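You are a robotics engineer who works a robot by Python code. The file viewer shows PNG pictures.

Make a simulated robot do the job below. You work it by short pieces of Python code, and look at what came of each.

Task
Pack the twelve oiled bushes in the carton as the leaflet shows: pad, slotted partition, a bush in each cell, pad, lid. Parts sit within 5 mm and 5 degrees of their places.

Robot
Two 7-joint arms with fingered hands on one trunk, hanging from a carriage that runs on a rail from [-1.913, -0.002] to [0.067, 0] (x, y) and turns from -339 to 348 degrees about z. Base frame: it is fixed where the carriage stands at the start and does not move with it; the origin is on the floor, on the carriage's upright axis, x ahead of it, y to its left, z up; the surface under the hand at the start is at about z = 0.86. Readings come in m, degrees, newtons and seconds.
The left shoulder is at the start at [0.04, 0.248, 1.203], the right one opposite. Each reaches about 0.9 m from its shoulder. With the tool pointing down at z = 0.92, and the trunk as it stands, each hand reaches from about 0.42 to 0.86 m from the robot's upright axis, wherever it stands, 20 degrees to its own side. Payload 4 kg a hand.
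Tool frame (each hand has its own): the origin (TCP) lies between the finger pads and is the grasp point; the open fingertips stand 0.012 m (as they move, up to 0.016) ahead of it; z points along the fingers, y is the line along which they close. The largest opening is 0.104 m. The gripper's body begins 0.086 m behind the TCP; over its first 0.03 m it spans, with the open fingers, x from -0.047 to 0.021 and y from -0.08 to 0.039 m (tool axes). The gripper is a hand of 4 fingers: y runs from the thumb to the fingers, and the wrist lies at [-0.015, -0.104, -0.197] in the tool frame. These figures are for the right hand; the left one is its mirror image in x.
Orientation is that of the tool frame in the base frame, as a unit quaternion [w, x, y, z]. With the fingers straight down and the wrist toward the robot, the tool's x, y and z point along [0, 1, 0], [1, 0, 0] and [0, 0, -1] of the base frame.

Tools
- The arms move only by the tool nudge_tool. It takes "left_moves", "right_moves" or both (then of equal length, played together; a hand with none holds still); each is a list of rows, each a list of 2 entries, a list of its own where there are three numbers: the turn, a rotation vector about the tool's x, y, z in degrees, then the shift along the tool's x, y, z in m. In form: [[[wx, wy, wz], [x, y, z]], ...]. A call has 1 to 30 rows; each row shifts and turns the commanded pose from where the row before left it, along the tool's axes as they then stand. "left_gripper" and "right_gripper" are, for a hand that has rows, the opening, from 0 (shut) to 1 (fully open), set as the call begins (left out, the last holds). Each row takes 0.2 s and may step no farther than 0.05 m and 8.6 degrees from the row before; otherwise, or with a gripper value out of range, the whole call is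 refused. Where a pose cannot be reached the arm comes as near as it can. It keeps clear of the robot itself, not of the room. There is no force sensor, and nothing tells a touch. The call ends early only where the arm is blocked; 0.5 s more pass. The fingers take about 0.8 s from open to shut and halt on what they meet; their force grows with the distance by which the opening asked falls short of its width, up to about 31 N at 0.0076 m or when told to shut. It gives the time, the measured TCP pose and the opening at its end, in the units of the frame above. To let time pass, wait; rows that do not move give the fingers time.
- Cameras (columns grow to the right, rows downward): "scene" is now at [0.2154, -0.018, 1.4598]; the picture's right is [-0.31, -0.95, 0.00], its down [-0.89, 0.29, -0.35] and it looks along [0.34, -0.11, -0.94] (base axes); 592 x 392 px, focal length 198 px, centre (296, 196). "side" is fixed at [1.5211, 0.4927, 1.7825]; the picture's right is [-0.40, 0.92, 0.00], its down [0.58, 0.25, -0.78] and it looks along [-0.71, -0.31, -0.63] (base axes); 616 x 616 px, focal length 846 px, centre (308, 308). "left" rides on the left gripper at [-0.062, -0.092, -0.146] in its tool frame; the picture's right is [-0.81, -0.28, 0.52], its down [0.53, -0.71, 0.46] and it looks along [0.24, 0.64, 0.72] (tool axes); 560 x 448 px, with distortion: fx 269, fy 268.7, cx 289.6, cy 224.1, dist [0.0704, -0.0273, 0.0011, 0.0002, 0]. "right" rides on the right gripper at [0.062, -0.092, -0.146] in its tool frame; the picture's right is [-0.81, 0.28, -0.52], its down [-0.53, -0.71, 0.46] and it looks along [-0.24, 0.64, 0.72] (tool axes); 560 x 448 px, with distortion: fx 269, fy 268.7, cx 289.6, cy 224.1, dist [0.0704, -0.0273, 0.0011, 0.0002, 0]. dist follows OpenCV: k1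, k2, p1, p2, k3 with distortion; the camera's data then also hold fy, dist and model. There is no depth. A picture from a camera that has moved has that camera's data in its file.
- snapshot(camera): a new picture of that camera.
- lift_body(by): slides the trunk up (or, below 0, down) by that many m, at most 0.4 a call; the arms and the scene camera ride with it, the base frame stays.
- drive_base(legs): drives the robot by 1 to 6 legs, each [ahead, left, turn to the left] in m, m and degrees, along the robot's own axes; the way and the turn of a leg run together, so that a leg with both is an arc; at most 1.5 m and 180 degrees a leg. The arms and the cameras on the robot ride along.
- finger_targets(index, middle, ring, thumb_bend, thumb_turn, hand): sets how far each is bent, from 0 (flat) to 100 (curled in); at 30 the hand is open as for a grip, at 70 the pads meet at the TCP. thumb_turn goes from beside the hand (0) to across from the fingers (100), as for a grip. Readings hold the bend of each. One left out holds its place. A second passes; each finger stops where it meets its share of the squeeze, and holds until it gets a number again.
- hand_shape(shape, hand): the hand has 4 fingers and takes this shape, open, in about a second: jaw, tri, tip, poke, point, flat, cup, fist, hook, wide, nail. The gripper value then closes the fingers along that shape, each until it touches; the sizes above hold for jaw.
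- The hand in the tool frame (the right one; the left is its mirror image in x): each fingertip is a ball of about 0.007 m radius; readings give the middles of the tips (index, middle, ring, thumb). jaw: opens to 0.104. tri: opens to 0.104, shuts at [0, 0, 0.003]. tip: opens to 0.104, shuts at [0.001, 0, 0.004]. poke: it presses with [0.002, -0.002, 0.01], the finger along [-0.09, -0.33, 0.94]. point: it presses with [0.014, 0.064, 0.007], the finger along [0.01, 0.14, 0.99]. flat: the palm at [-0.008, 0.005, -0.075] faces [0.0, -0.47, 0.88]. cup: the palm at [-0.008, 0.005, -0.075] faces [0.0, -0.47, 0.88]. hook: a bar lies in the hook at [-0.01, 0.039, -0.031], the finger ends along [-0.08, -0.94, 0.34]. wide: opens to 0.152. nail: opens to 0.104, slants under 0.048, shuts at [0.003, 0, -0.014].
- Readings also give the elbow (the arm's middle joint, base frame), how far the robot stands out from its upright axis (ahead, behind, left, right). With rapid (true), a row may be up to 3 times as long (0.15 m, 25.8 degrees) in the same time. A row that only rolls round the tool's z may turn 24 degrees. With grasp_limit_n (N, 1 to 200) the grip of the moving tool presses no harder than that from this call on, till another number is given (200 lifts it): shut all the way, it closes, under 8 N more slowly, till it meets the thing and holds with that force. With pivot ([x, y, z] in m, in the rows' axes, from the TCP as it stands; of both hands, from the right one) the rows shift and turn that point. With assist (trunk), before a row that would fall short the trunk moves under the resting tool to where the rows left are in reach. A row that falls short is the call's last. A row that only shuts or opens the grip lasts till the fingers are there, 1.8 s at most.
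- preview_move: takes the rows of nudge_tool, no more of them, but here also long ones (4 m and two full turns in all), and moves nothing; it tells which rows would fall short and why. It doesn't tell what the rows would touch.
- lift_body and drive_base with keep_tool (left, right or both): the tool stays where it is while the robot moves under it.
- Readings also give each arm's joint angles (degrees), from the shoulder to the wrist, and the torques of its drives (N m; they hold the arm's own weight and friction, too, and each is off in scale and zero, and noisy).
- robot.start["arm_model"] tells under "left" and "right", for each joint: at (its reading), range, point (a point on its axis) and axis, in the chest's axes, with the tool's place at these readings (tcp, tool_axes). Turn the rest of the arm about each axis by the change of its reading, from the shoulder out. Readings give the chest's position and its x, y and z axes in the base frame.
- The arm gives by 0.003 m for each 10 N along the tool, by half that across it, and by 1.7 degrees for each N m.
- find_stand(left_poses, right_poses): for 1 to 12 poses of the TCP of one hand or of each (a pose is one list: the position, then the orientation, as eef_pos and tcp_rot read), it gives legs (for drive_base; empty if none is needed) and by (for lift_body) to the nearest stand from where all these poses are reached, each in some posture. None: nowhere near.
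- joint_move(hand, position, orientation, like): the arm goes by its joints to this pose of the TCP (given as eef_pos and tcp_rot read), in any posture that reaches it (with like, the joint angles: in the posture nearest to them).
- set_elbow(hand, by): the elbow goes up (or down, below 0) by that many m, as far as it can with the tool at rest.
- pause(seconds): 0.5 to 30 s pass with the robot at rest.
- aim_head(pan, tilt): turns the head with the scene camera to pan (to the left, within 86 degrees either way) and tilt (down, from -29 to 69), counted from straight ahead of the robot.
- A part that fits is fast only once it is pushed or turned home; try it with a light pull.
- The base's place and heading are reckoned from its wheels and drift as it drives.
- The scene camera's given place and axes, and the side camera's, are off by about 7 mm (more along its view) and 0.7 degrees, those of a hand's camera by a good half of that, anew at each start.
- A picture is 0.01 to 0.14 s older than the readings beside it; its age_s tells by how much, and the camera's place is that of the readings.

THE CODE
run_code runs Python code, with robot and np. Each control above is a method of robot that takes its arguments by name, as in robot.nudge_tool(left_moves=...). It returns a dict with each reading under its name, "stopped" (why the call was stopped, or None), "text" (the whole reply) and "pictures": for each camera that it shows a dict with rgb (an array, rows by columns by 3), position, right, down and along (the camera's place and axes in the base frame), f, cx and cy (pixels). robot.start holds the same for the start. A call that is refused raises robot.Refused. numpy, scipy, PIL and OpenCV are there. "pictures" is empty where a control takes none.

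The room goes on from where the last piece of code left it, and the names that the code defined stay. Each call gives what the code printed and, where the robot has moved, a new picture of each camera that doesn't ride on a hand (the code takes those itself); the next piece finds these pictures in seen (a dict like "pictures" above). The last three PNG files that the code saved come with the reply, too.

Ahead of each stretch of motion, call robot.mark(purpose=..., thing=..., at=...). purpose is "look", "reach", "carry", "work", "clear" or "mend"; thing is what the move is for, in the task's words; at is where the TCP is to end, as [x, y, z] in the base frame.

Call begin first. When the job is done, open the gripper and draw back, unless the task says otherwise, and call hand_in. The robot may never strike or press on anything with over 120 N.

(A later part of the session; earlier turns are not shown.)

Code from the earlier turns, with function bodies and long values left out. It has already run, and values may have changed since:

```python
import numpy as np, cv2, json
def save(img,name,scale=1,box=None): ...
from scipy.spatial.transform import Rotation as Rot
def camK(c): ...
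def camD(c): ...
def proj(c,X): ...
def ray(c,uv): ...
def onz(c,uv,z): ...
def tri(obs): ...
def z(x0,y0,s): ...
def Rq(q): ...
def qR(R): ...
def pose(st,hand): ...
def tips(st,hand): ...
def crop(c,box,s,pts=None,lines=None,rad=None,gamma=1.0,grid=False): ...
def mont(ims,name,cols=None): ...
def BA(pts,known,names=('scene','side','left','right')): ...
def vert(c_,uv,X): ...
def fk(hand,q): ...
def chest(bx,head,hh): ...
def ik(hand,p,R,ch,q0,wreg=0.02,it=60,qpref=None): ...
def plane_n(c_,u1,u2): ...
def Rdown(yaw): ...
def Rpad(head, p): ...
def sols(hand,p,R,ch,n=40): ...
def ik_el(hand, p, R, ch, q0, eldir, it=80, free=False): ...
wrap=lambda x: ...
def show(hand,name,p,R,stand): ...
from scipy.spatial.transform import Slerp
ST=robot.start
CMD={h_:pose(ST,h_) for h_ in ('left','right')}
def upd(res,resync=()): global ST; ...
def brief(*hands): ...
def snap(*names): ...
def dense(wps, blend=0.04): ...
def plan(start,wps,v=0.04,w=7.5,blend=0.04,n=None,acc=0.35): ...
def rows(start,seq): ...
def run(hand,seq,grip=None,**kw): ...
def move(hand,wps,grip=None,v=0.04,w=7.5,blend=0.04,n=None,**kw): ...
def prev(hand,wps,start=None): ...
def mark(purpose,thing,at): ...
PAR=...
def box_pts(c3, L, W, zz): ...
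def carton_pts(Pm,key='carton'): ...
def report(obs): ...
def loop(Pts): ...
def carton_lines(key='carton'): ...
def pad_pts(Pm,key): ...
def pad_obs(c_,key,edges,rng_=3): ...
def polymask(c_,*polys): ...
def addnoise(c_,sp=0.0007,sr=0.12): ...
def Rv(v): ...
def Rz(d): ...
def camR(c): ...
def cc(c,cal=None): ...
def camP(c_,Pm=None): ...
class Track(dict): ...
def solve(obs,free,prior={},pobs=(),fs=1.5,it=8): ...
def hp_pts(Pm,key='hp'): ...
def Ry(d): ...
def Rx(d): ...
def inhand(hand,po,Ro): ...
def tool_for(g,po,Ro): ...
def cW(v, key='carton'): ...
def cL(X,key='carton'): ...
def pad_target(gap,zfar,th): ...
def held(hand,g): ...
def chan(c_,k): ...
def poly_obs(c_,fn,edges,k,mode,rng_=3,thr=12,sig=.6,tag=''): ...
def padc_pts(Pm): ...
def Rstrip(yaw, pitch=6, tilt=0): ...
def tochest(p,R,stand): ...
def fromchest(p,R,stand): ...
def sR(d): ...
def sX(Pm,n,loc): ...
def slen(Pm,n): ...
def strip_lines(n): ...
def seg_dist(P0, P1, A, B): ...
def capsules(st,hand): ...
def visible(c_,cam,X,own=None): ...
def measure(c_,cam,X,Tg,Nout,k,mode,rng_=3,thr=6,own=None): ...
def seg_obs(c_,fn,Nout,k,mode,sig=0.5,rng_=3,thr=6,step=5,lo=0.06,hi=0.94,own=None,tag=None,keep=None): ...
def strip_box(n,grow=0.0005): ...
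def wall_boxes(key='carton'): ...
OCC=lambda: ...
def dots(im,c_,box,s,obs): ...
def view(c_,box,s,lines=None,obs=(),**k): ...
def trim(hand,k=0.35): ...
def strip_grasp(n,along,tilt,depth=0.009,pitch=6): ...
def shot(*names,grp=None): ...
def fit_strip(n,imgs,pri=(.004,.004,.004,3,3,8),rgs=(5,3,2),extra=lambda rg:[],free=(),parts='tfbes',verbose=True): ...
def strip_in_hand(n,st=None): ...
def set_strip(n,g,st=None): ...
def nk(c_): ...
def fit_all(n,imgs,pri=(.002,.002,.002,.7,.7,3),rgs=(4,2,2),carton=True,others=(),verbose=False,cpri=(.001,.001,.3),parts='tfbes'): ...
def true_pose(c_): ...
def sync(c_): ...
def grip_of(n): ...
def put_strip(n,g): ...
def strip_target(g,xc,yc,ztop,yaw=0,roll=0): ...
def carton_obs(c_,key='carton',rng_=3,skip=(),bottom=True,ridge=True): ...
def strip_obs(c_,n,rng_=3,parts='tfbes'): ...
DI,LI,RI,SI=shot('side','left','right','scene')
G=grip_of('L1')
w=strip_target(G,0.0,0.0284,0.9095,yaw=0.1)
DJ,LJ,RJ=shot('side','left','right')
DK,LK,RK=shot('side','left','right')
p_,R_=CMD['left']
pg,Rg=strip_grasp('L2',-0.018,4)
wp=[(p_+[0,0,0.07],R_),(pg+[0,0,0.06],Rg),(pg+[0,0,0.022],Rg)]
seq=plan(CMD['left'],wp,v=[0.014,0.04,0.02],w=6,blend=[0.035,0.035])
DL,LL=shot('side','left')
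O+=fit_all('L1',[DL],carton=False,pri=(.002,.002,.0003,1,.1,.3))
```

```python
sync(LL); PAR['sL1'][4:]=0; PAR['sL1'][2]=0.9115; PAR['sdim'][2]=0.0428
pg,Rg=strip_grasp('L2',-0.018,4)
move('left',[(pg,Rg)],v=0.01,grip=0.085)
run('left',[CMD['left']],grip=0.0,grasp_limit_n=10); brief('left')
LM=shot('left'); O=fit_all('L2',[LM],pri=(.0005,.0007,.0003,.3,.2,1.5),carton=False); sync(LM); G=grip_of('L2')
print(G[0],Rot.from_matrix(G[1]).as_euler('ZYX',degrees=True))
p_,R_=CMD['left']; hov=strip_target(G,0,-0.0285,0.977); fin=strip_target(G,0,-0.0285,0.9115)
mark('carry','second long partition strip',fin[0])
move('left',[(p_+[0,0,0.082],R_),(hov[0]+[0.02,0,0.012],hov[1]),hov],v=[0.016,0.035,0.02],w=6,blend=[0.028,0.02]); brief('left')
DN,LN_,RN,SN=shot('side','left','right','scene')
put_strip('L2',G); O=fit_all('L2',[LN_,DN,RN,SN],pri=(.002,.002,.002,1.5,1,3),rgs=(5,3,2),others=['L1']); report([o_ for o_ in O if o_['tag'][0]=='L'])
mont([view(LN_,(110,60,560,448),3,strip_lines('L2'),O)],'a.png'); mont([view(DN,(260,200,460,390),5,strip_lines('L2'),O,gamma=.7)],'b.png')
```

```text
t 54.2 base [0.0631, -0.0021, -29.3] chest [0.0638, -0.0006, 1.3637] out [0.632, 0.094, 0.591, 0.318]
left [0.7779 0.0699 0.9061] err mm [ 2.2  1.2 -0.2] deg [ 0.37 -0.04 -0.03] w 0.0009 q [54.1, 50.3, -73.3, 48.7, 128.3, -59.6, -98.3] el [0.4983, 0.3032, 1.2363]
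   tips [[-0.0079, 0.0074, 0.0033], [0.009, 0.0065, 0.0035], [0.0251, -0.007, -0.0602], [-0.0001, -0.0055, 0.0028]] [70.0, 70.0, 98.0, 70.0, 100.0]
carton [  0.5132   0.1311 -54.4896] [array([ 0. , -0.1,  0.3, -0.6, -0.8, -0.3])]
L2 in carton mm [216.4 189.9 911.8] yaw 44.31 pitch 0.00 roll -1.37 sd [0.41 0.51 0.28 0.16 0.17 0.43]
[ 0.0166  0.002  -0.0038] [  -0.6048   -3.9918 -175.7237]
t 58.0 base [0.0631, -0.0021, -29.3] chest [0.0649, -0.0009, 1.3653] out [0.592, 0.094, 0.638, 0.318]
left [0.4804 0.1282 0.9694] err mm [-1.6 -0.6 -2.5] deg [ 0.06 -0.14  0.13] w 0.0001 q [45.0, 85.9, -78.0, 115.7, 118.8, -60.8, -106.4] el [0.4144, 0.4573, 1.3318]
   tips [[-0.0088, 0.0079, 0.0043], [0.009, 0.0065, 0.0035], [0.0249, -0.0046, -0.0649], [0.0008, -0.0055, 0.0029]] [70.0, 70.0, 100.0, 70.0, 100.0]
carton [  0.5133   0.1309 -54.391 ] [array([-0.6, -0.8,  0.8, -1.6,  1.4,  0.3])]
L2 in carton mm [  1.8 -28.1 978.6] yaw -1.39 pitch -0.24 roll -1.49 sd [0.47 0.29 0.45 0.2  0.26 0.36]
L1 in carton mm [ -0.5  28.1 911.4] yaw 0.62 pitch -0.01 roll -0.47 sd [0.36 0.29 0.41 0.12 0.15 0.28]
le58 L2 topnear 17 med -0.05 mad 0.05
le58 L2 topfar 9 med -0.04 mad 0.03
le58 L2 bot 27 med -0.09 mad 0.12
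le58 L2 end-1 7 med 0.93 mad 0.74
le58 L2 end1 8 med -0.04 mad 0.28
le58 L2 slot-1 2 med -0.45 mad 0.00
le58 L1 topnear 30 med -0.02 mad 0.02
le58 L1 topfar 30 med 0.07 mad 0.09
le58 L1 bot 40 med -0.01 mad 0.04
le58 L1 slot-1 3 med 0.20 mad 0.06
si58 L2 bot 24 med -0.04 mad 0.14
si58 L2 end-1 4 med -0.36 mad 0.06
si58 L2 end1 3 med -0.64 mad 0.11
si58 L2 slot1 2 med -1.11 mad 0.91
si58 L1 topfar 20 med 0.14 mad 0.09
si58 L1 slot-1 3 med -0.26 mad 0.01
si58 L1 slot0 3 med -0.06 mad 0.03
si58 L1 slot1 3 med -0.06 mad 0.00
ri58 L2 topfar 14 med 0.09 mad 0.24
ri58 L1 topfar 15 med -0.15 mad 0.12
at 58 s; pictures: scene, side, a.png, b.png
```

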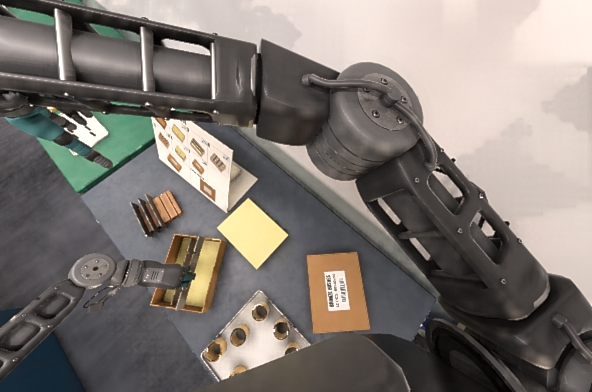

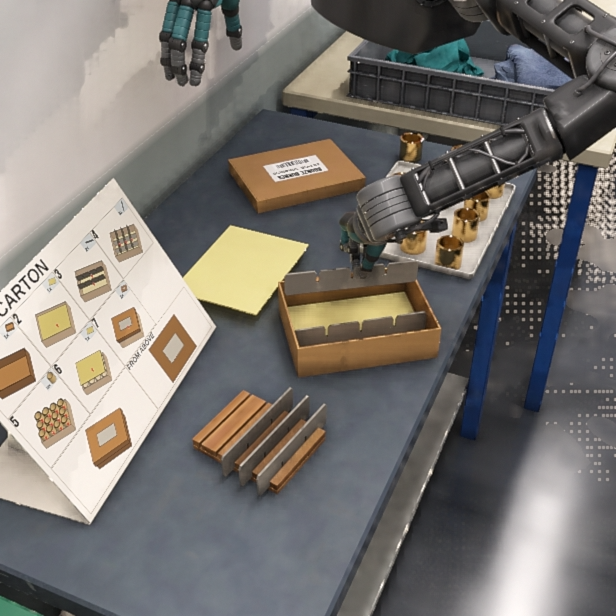

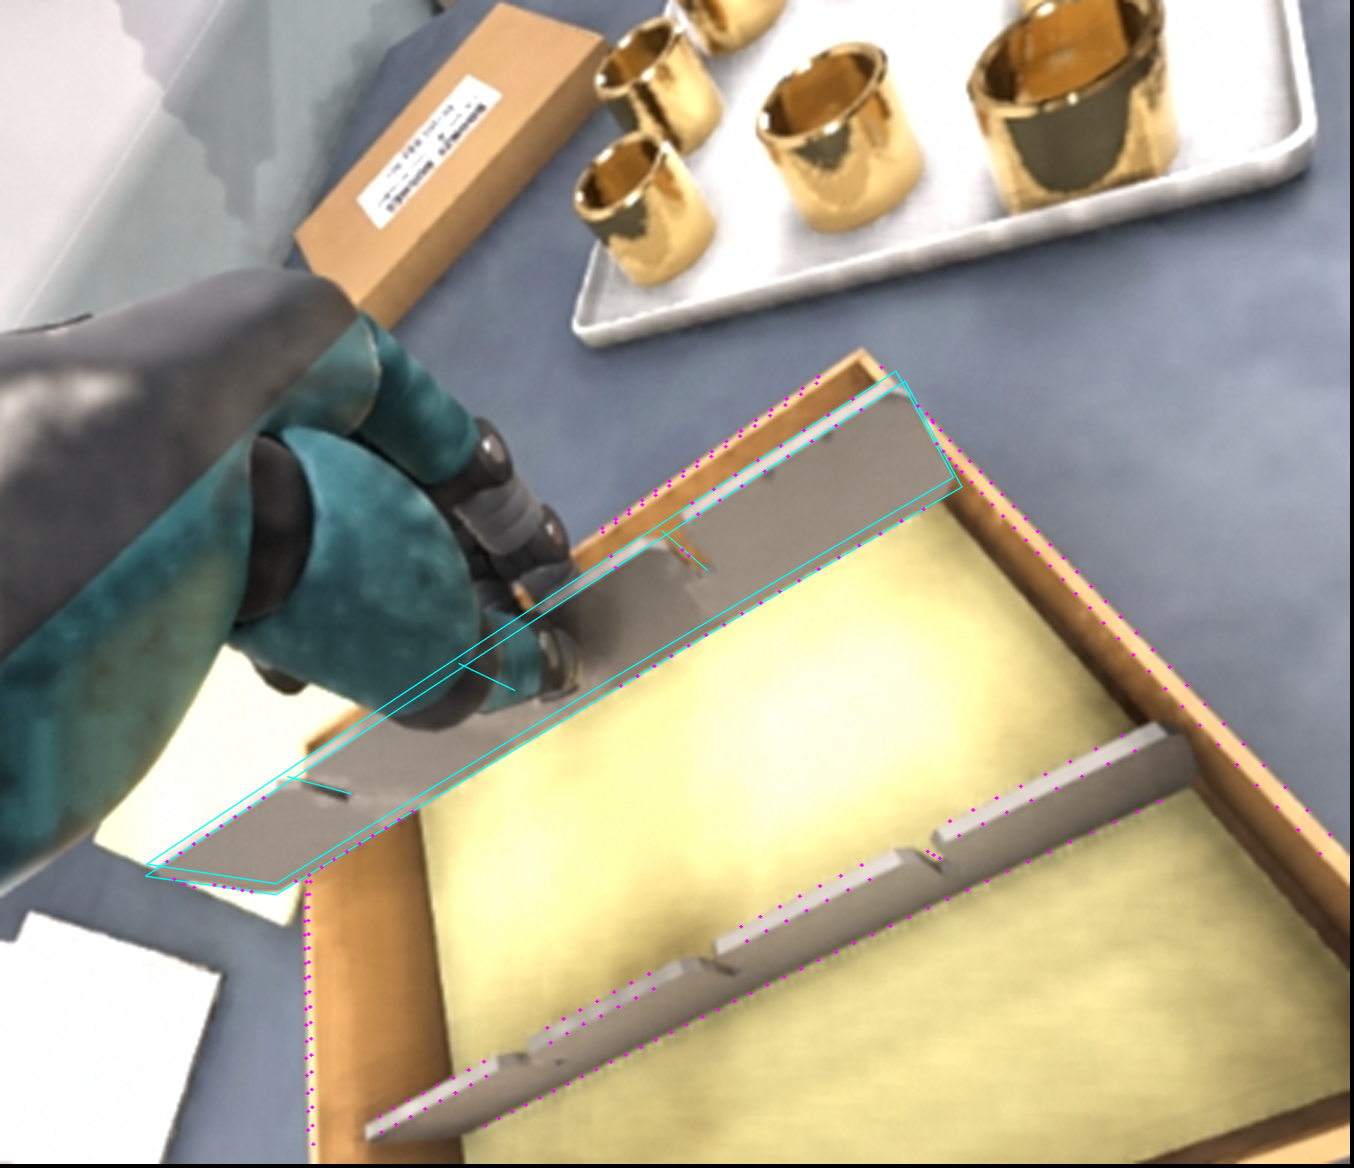

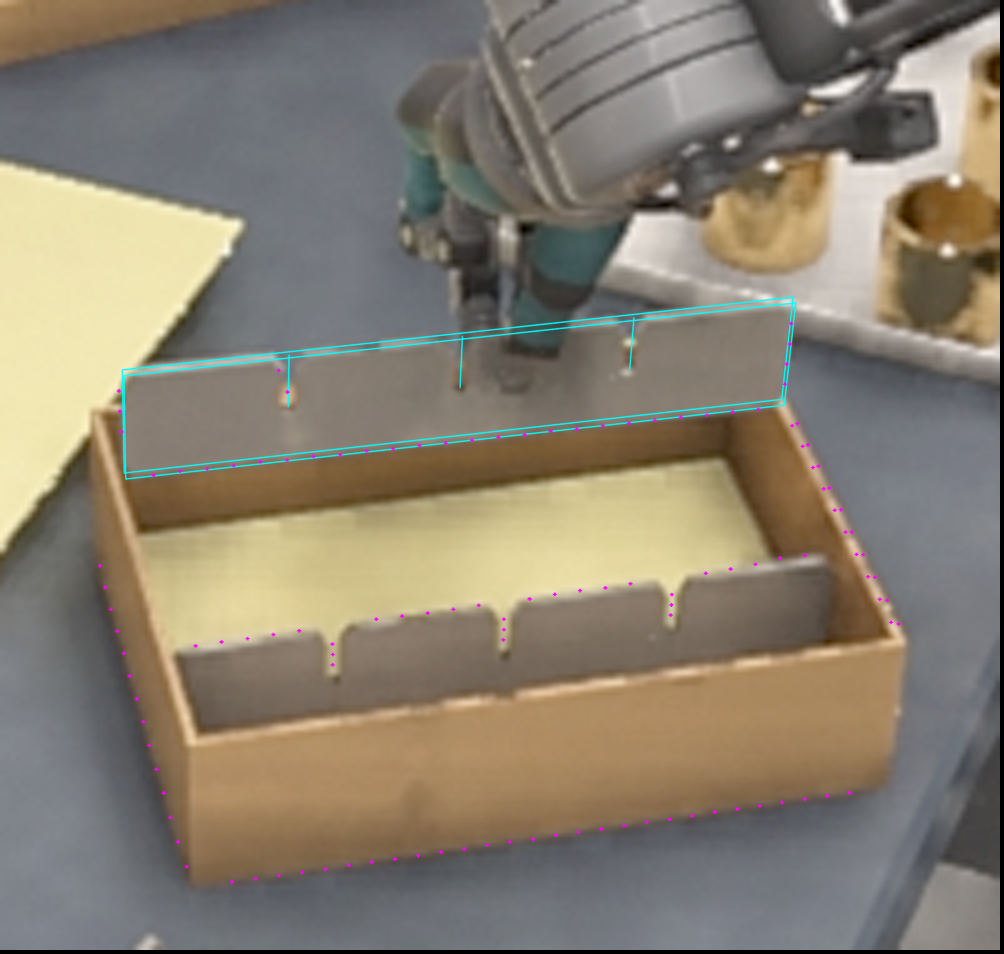

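```python
sync(LN_); G=grip_of('L2')
w1=strip_target(G,-0.0002,-0.0285,0.971,0.1,-0.5); w2=strip_target(G,-0.0002,-0.0285,0.915,0.1,-0.5)
move('left',[w1,w2],v=[0.004,0.012],blend=0.002); brief('left')
DO,LO,RO,SO=shot('side','left','right','scene')
put_strip('L2',G); O=fit_all('L2',[LO,DO,RO,SO],pri=(.002,.002,.002,1.5,1.5,3),rgs=(5,3,2),others=['L1']); report([o_ for o_ in O if o_['tag'][:2]=='L2'])
mont([view(LO,(110,60,560,448),3,strip_lines('L2'),O)],'a.png'); mont([view(DO,(260,230,460,390),5,strip_lines('L2'),O,gamma=.7)],'b.png')
```

```text
t 60.1 base [0.063, -0.0021, -29.3] chest [0.0649, -0.0009, 1.3653] out [0.592, 0.094, 0.631, 0.318]
left [0.4798 0.1291 0.9067] err mm [ 2.2  0.8 -0.2] deg [-0.29 -0.06 -0.37] w 0.0001 q [40.3, 80.0, -80.4, 108.9, 116.2, -55.3, -109.6] el [0.424, 0.4396, 1.3045]
   tips [[-0.0088, 0.0079, 0.0043], [0.009, 0.0065, 0.0035], [0.0249, -0.0046, -0.0649], [0.0008, -0.0055, 0.0029]] [70.0, 70.0, 100.0, 70.0, 100.0]
carton [  0.5128   0.1306 -54.3091] [array([-1. , -0.5,  0.4, -1. ,  0.6, -0.9])]
L2 in carton mm [  1.4 -28.6 915.2] yaw -0.19 pitch -0.70 roll -0.38 sd [0.43 0.37 0.53 0.34 0.45 0.39]
L1 in carton mm [  0.3  28.7 911.4] yaw 0.53 pitch -0.01 roll -0.47 sd [0.42 0.4  0.41 0.12 0.15 0.26]
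le60 L2 topnear 17 med -0.08 mad 0.03
le60 L2 topfar 17 med 0.04 mad 0.10
le60 L2 bot 26 med -0.04 mad 0.07
le60 L2 slot-1 4 med -0.03 mad 0.01
si60 L2 topfar 14 med -0.59 mad 0.15
si60 L2 bot 22 med 0.14 mad 0.08
si60 L2 slot-1 3 med -0.13 mad 0.08
si60 L2 slot0 2 med -0.22 mad 0.13
si60 L2 slot1 3 med 0.10 mad 0.02
ri60 L2 topfar 14 med 0.08 mad 0.07
at 60 s; pictures: scene, side, a.png, b.png
```

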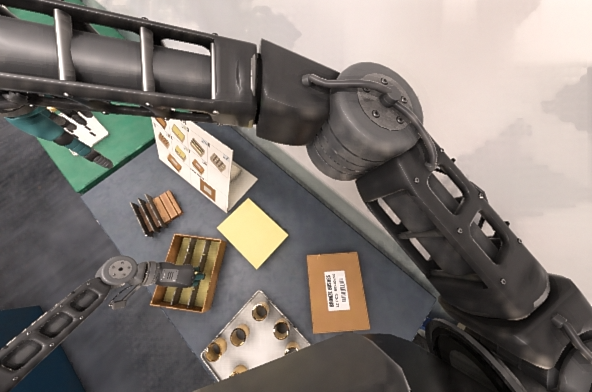

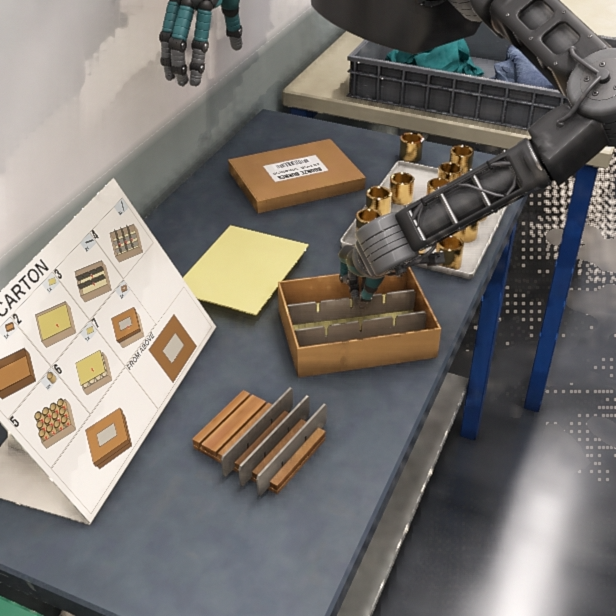

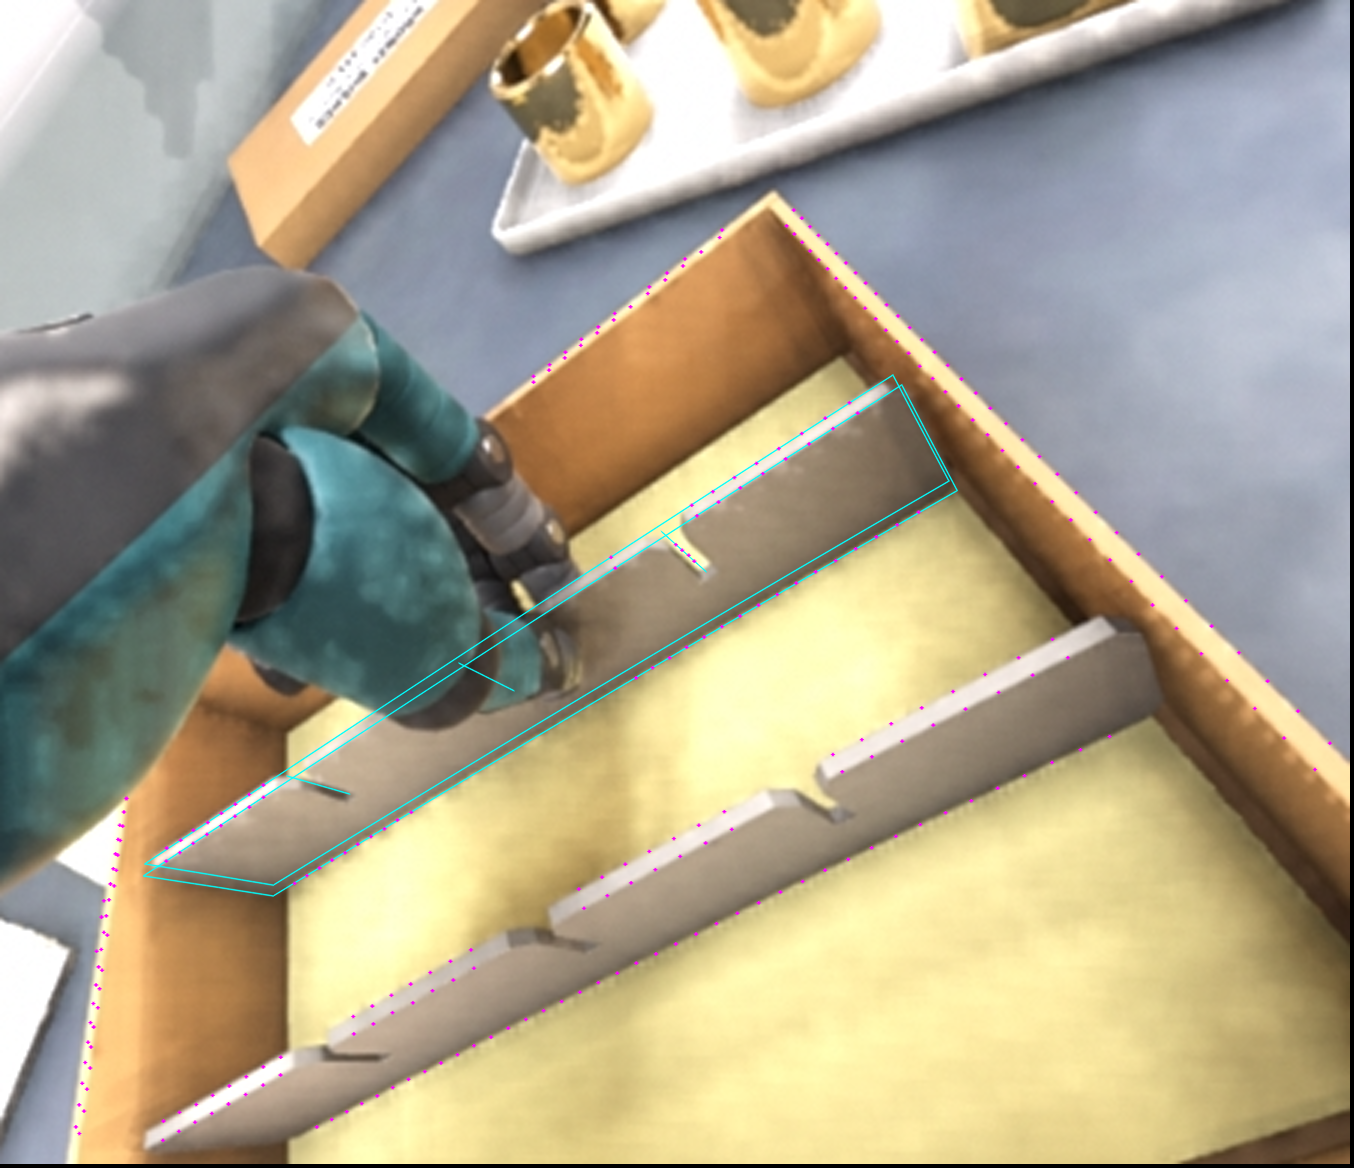

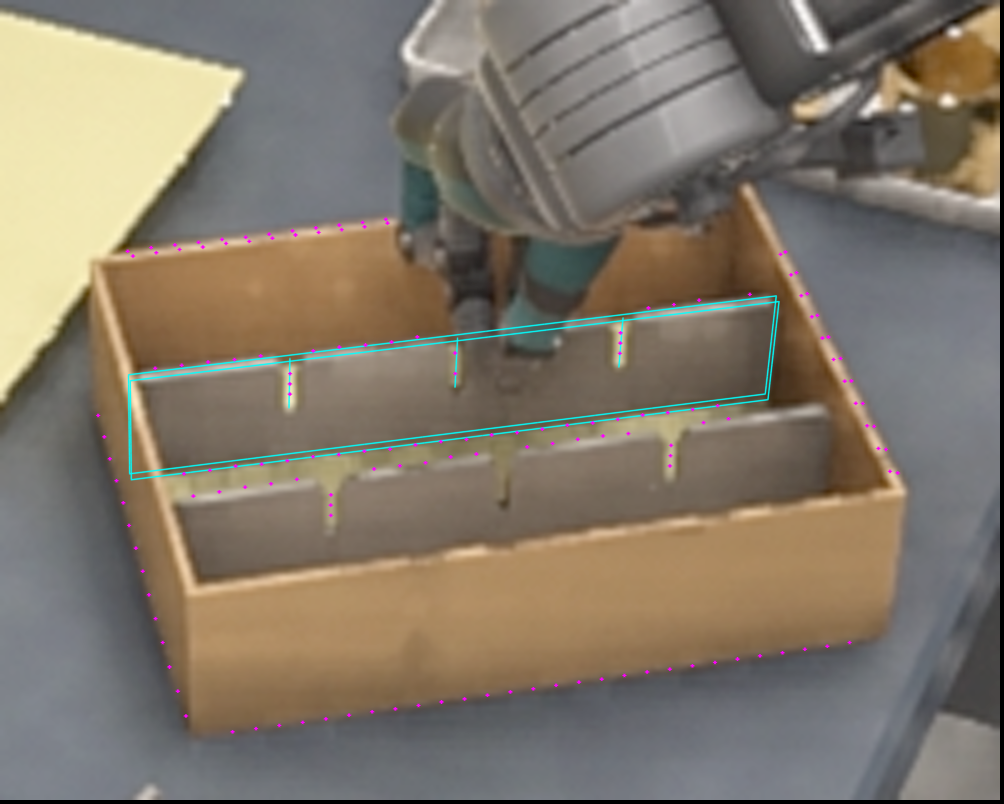

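```python
sync(LO); G=grip_of('L2')
w1=strip_target(G,0.0001,-0.0285,0.9135,0.2,-0.4); w=strip_target(G,0.0001,-0.0285,0.9110,0.2,-0.4)
run('left',[w1,(w1[0]*.4+w[0]*.6,w[1]),w]); brief('left')
DP,LP,RP=shot('side','left','right')
put_strip('L2',G); O=fit_all('L2',[LP,DP,RP],pri=(.002,.002,.002,1.5,1.5,3),rgs=(4,3,2),others=['L1'])
if abs(PAR['sL2'][5]+0.4)<1.8 and PAR['sL2'][2]<0.9127:
    mark('clear','second long partition strip',CMD['left'][0]+[0,0,.05])
    run('left',[CMD['left']],grip=0.095); brief('left')
    DQ,LQ,RQ=shot('side','left','right')
    O=fit_all('L2',[LQ,DQ,RQ],pri=(.002,.002,.002,1.5,1.5,3),rgs=(4,3,2),others=['L1']); print(cL(tips(ST,'left'))*1000)
    mont([view(LQ,(110,60,560,448),3,strip_lines('L2'),O)],'a.png')
```

```text
t 61.0 base [0.0631, -0.0021, -29.3] chest [0.065, -0.0009, 1.3653] out [0.592, 0.094, 0.63, 0.318]
left [0.4789 0.1293 0.904 ] err mm [ 1.3 -0.2  0.7] deg [-0.27  0.09  0.14] w 0.0001 q [40.0, 79.8, -80.5, 108.6, 116.2, -55.1, -109.2] el [0.4254, 0.4399, 1.3017]
   tips [[-0.0088, 0.0079, 0.0043], [0.009, 0.0065, 0.0035], [0.0249, -0.0046, -0.0649], [0.0008, -0.0055, 0.0029]] [70.0, 70.0, 100.0, 70.0, 100.0]
carton [  0.5129   0.1307 -54.3687] [array([-0.5, -0.6, -0.2, -0.1,  1.1,  0.3])]
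L2 in carton mm [ -0.2 -28.5 911.8] yaw 0.47 pitch -0.06 roll -0.82 sd [0.44 0.4  0.54 0.35 0.46 0.39]
L1 in carton mm [  0.3  28.6 911.2] yaw 0.56 pitch 0.00 roll -0.64 sd [0.4  0.34 0.41 0.12 0.15 0.25]
t 62.3 base [0.0631, -0.0021, -29.3] chest [0.065, -0.0009, 1.3653] out [0.592, 0.094, 0.63, 0.318]
left [0.4786 0.1301 0.9033] err mm [ 1.   0.6 -0. ] deg [-0.27  0.09  0.14] w 0.0088 q [40.0, 79.7, -80.5, 108.5, 116.2, -55.1, -109.3] el [0.4254, 0.4399, 1.3017]
   tips [[-0.0078, 0.0118, 0.0038], [0.0087, 0.0118, 0.0046], [0.0255, -0.0057, -0.0571], [0.0, -0.0135, 0.0033]] [66.0, 66.0, 96.0, 67.0, 100.0]
carton [  0.5129   0.1305 -54.3544] [array([-0.1,  0.3,  1. , -0.9,  0.6,  0.7])]
L2 in carton mm [ -0.3 -28.6 911.6] yaw 0.54 pitch -0.11 roll -1.21 sd [0.43 0.36 0.52 0.34 0.45 0.39]
L1 in carton mm [  0.2  28.1 911.1] yaw 0.59 pitch -0.00 roll -0.63 sd [0.4  0.34 0.41 0.12 0.15 0.25]
[[-26.9483 -40.2619 899.7647]
 [-10.4337 -39.9415 900.0007]
 [  2.0652 -18.3234 961.4158]
 [-19.6648 -14.8105 899.1686]]
at 62 s; pictures: scene, side, a.png
```

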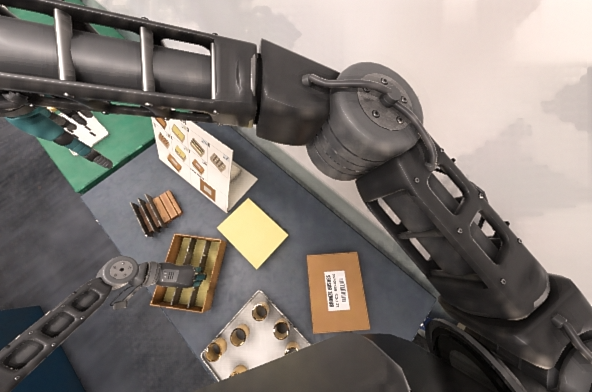

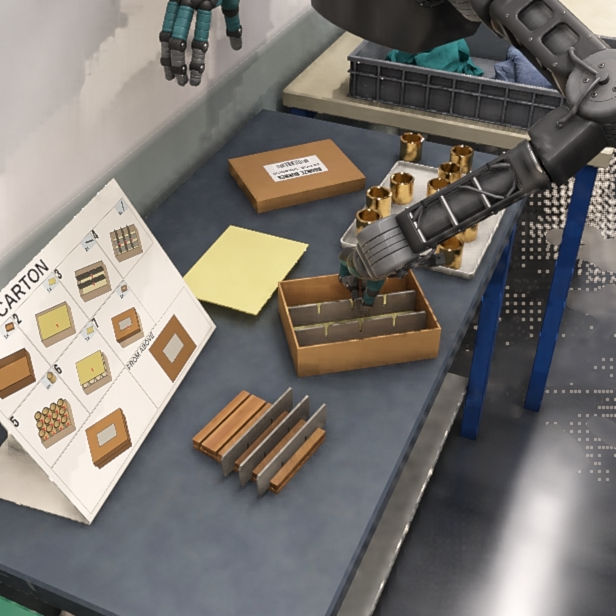

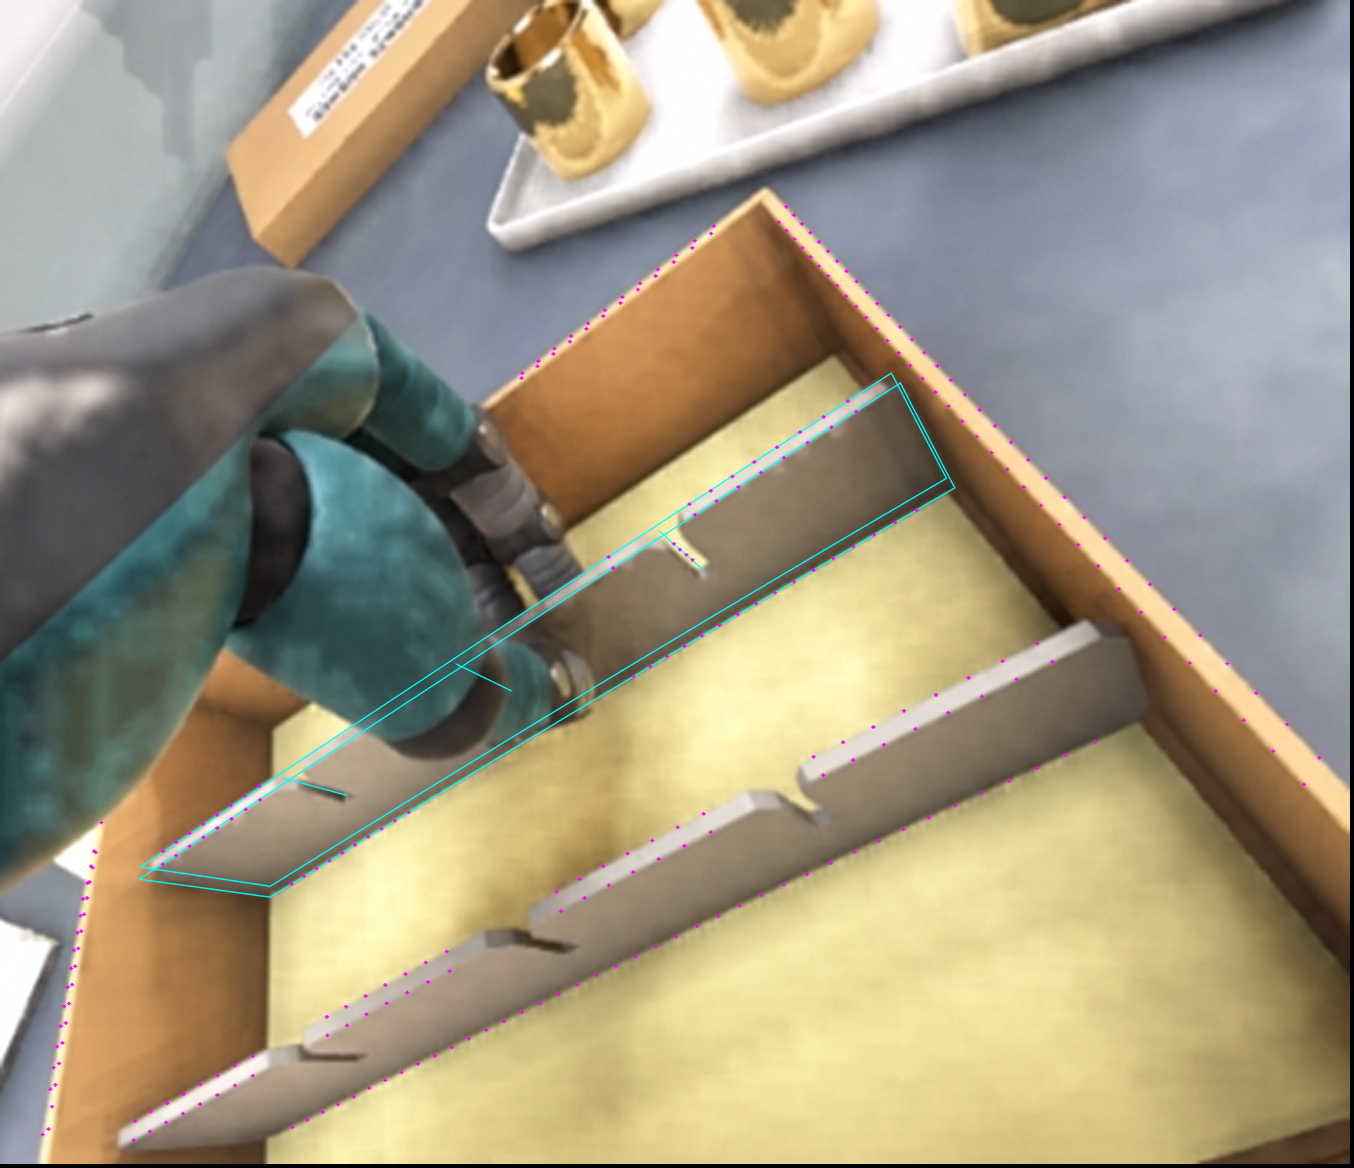

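```python
sync(LQ); trim('left',0.5); PAR['sdim'][2]=0.0422
for n in ('L1','L2'): PAR['s'+n][4:]=0
def nominal_g(n,along,tilt):
    pg,Rg=strip_grasp(n,along,tilt); d=PAR['s'+n]; return (pg,Rg),(Rg.T@(d[:3]-pg),Rg.T@sR(d))
p_,R_=CMD['left']
for n,tilt,xc in [('S1',9,0),('S2',12,.057),('S3',15,-.057),('S2',12,-.057)]:
    (pg,Rg),g=nominal_g(n,0,tilt); hov=strip_target(g,xc,0,0.977,90); fin=strip_target(g,xc,0,0.911,90)
    print(n,xc,prev('left',[(p_+[0,0,.07],R_),(pg+[0,0,.06],Rg),(pg,Rg),(pg+[0,0,.08],Rg),hov,fin]).split('\n')[:-1])
    q=np.array(ST['left_joint angles'])
    for w in [(pg,Rg),((pg+hov[0])/2+[0,0,.04],Slerp([0,1],Rot.from_matrix([Rg,hov[1]]))(.5).as_matrix()),hov,fin]:
        q,e,J=ik_el('left',*w,chest(.064,-29.3,.162),q,(0.3,1,0),it=40); print('   ',np.round(q),round(e,4))
```

```text
S1 0 ['every row is in reach']
    [  56.   52.  -79.   45.  136.  -58. -107.] 0.0
    [ 55.  87. -87. 109. 105. -20. -49.] 0.0
    [  73.  101. -122.  139.    1.  -29.   59.] 0.0
    [  76.   90. -135.  129.  -21.  -30.   82.] 0.0
S2 0.057 ['every row is in reach']
    [  55.   55.  -78.   46.  138.  -57. -112.] 0.0
    [ 56.  85. -86. 107.  99. -20. -46.] 0.0
    [ 48.  89. -92. 135.   4. -38.  61.] 0.0
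    [ 31.  81. -82. 126.  -8. -36.  68.] 0.0
S3 -0.057 ['every row is in reach']
    [  53.   57.  -77.   46.  141.  -56. -118.] 0.0
    [ 50.  96. -87. 113. 113. -13. -64.] 0.0
    [  75.  112. -132.  143.  -14.  -28.   58.] 0.0066
    [  81.   99. -146.  133.  -34.  -34.   81.] 0.0002
S2 -0.057 ['every row is in reach']
    [  55.   55.  -78.   46.  138.  -57. -112.] 0.0
    [ 53.  94. -88. 112. 111. -16. -60.] 0.0
    [  75.  113. -130.  143.   -9.  -25.   57.] 0.0
    [  82.  101. -146.  133.  -33.  -29.   81.] 0.0002
at 62 s; pictures: scene, side
```

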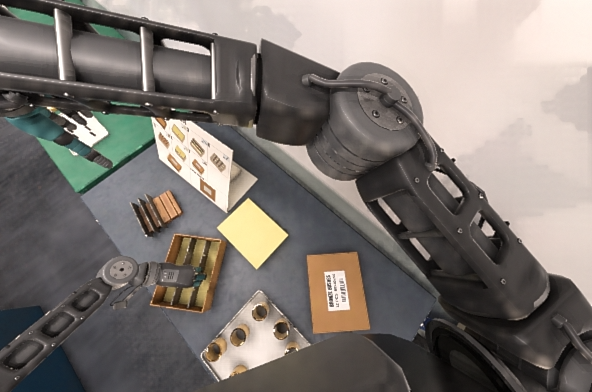

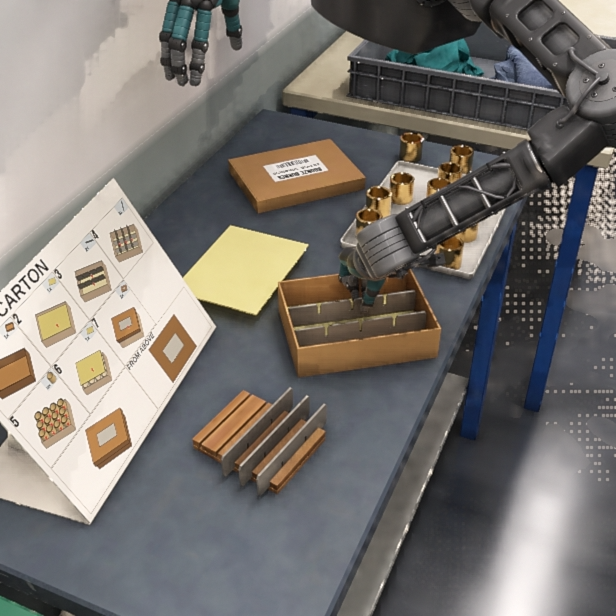

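```python
pg,Rg=strip_grasp('S1',0,9)
mark('reach','first short partition strip',pg)
move('left',[(p_+[0,0,0.07],R_),(pg+[0,0,0.06],Rg),(pg+[0,0,0.022],Rg)],v=[0.014,0.04,0.02],w=6,blend=[0.035,0.035]); brief('left')
DR,LR=shot('side','left')
O=fit_all('S1',[LR,DR],pri=(.0005,.0005,.0005,.2,.2,1),carton=False)
mont([view(LR,(140,130,500,448),3,strip_lines('S1'),O,pts=tips(ST,'left'),rad=.007)],'a.png')
```

```text
t 66.5 base [0.0631, -0.0021, -29.3] chest [0.0644, -0.001, 1.3639] out [0.636, 0.094, 0.62, 0.318]
left [0.7981 0.0958 0.9264] err mm [-0.4  1.1 -1.5] deg [ 0.32 -0.1   0.16] w 0.0088 q [54.3, 54.2, -72.0, 50.5, 129.2, -58.5, -102.3] el [0.4962, 0.3239, 1.2492]
   tips [[-0.0078, 0.0118, 0.0038], [0.0087, 0.0118, 0.0046], [0.0251, -0.0062, -0.0553], [0.0, -0.0135, 0.0033]] [66.0, 66.0, 95.0, 67.0, 100.0]
carton [  0.5129   0.1305 -54.3544] [array([-0.7,  0.4, -0.2,  0.5,  0.7, -1.1])]
S1 in carton mm [196.4 211.5 911.7] yaw 44.18 pitch 0.01 roll 0.74 sd [0.37 0.3  0.39 0.16 0.18 0.6 ]
at 67 s; pictures: scene, side, a.png
```

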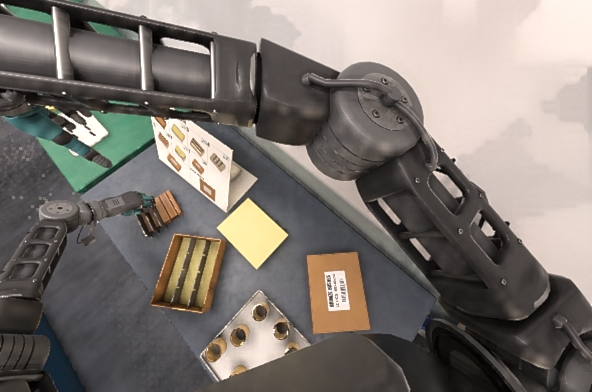

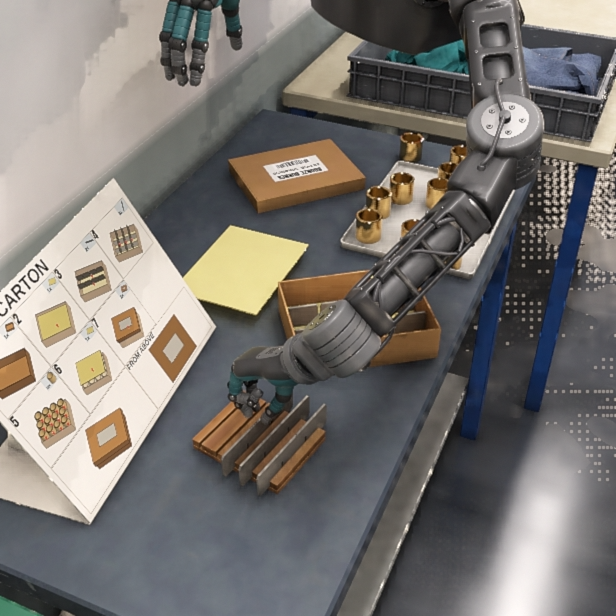

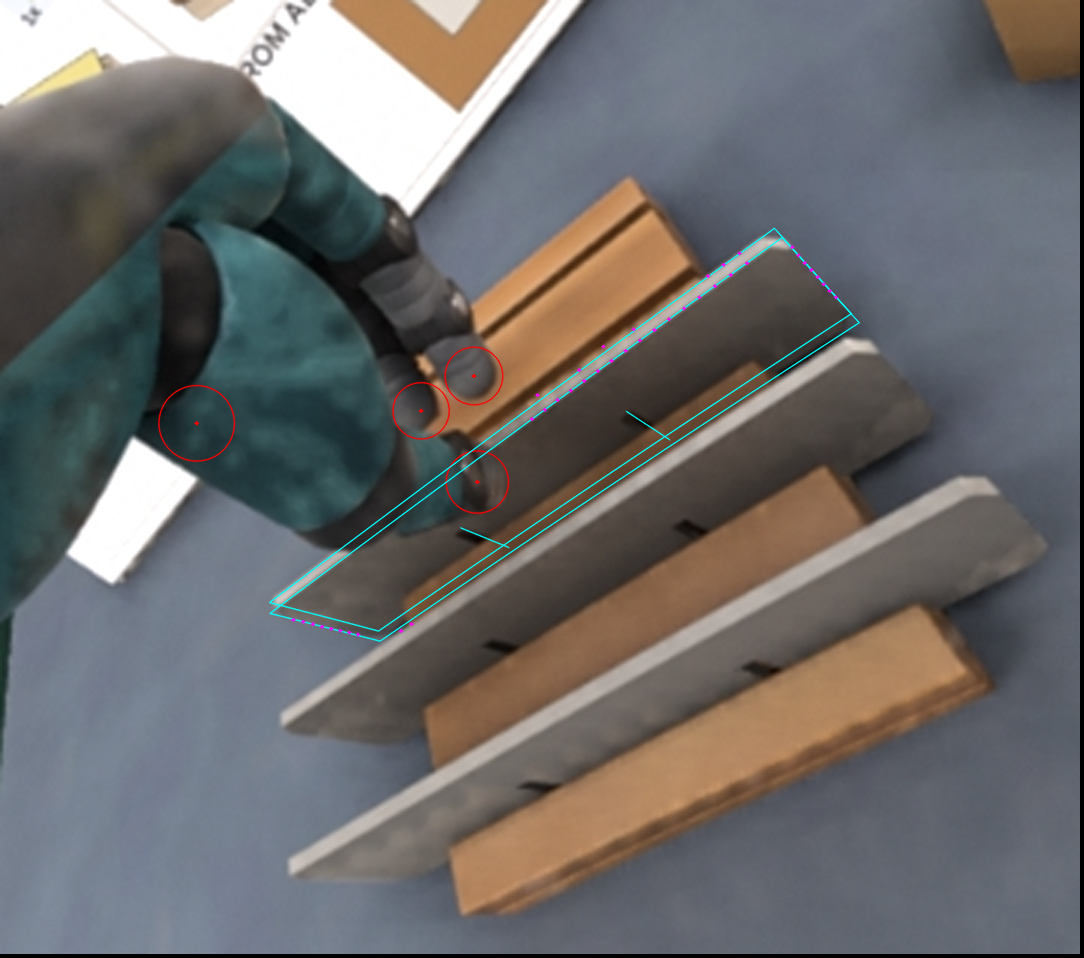

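```python
sync(LR)
pg,Rg=strip_grasp('S1',0,9)
move('left',[(pg,Rg)],v=0.01,grip=0.085)
run('left',[CMD['left']],grip=0.0,grasp_limit_n=12); brief('left')
LS=shot('left'); O=fit_all('S1',[LS],pri=(.0005,.0007,.0003,.3,.2,1.5),carton=False); sync(LS); G=grip_of('S1')
print(G[0],Rot.from_matrix(G[1]).as_euler('ZYX',degrees=True))
p_,R_=CMD['left']; hov=strip_target(G,0,0,0.974,90.4); fin=strip_target(G,0,0,0.9115,90.4)
mark('carry','first short partition strip',fin[0])
move('left',[(p_+[0,0,0.085],R_),(hov[0]+[0.015,0,0.016],hov[1]),hov],v=[0.016,0.03,0.015],w=5,blend=[0.028,0.02]); brief('left')
DT,LT,RT,ST_=shot('side','left','right','scene')
put_strip('S1',G); O=fit_all('S1',[LT,DT,RT,ST_],pri=(.002,.002,.002,1.5,1,3),rgs=(5,3,2),others=['L1','L2']); report([o_ for o_ in O if o_['tag'][0]=='S'])
mont([view(LT,(110,60,560,448),3,strip_lines('S1'),O)],'a.png'); mont([view(DT,(260,200,460,390),5,strip_lines('S1'),O,gamma=.7)],'b.png')
```

```text
t 68.4 base [0.063, -0.0021, -29.3] chest [0.0643, -0.001, 1.3639] out [0.637, 0.094, 0.619, 0.318]
left [0.7997 0.0956 0.9071] err mm [0.9 0.8 1. ] deg [ 0.32 -0.1   0.07] w 0.0 q [53.2, 51.0, -71.1, 45.5, 129.5, -59.0, -105.2] el [0.4995, 0.3085, 1.2383]
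   tips [[-0.0089, 0.007, 0.0037], [0.0088, 0.0068, 0.0029], [0.0246, -0.0064, -0.0561], [0.0002, -0.0072, 0.003]] [70.0, 70.0, 96.0, 70.0, 100.0]
carton [  0.5129   0.1305 -54.3544] [array([ 0.1,  0.2,  0.3, -0. ,  0.1,  0.9])]
S1 in carton mm [196.6 211.4 911.6] yaw 43.80 pitch -0.08 roll -0.12 sd [0.41 0.53 0.29 0.22 0.19 1.01]
[ 0.0005  0.0024 -0.0039] [  -0.4255   -8.9651 -174.4874]
t 72.8 base [0.063, -0.0021, -29.3] chest [0.0644, -0.001, 1.3635] out [0.592, 0.094, 0.645, 0.318]
left [0.5125 0.1311 0.9712] err mm [ 0.7 -1.1  1.3] deg [-0.34  0.02 -0.16] w 0.0 q [61.7, 100.0, -111.2, 139.0, -2.2, -29.3, 64.2] el [0.3519, 0.4941, 1.3661]
   tips [[-0.0083, 0.006, 0.0036], [0.0088, 0.0068, 0.0029], [0.0252, -0.0056, -0.0649], [-0.0002, -0.0057, 0.0025]] [70.0, 70.0, 100.0, 70.0, 100.0]
carton [  0.513    0.1306 -54.3423] [array([ 0. ,  0.7,  0.5,  3. , -0.8,  0.5])]
S1 in carton mm [ -1.8  -2.  977.9] yaw 89.36 pitch -0.38 roll -0.87 sd [0.46 0.63 0.75 0.36 0.46 0.47]
L1 in carton mm [ -0.   27.8 910.8] yaw 0.78 pitch 0.01 roll 0.17 sd [0.34 0.28 0.34 0.19 0.14 0.4 ]
L2 in carton mm [ -0.4 -29.7 911.5] yaw 0.51 pitch -0.01 roll 0.44 sd [0.39 0.4  0.33 0.13 0.14 0.33]
le73 S1 topnear 8 med -0.02 mad 0.10
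le73 S1 topfar 12 med -0.01 mad 0.03
le73 S1 bot 19 med -0.17 mad 0.13
le73 S1 end-1 9 med 0.26 mad 0.03
le73 S1 end1 9 med 0.16 mad 0.28
le73 S1 slot-0.5 4 med 1.23 mad 0.09
at 73 s; pictures: scene, side, a.png, b.png
```

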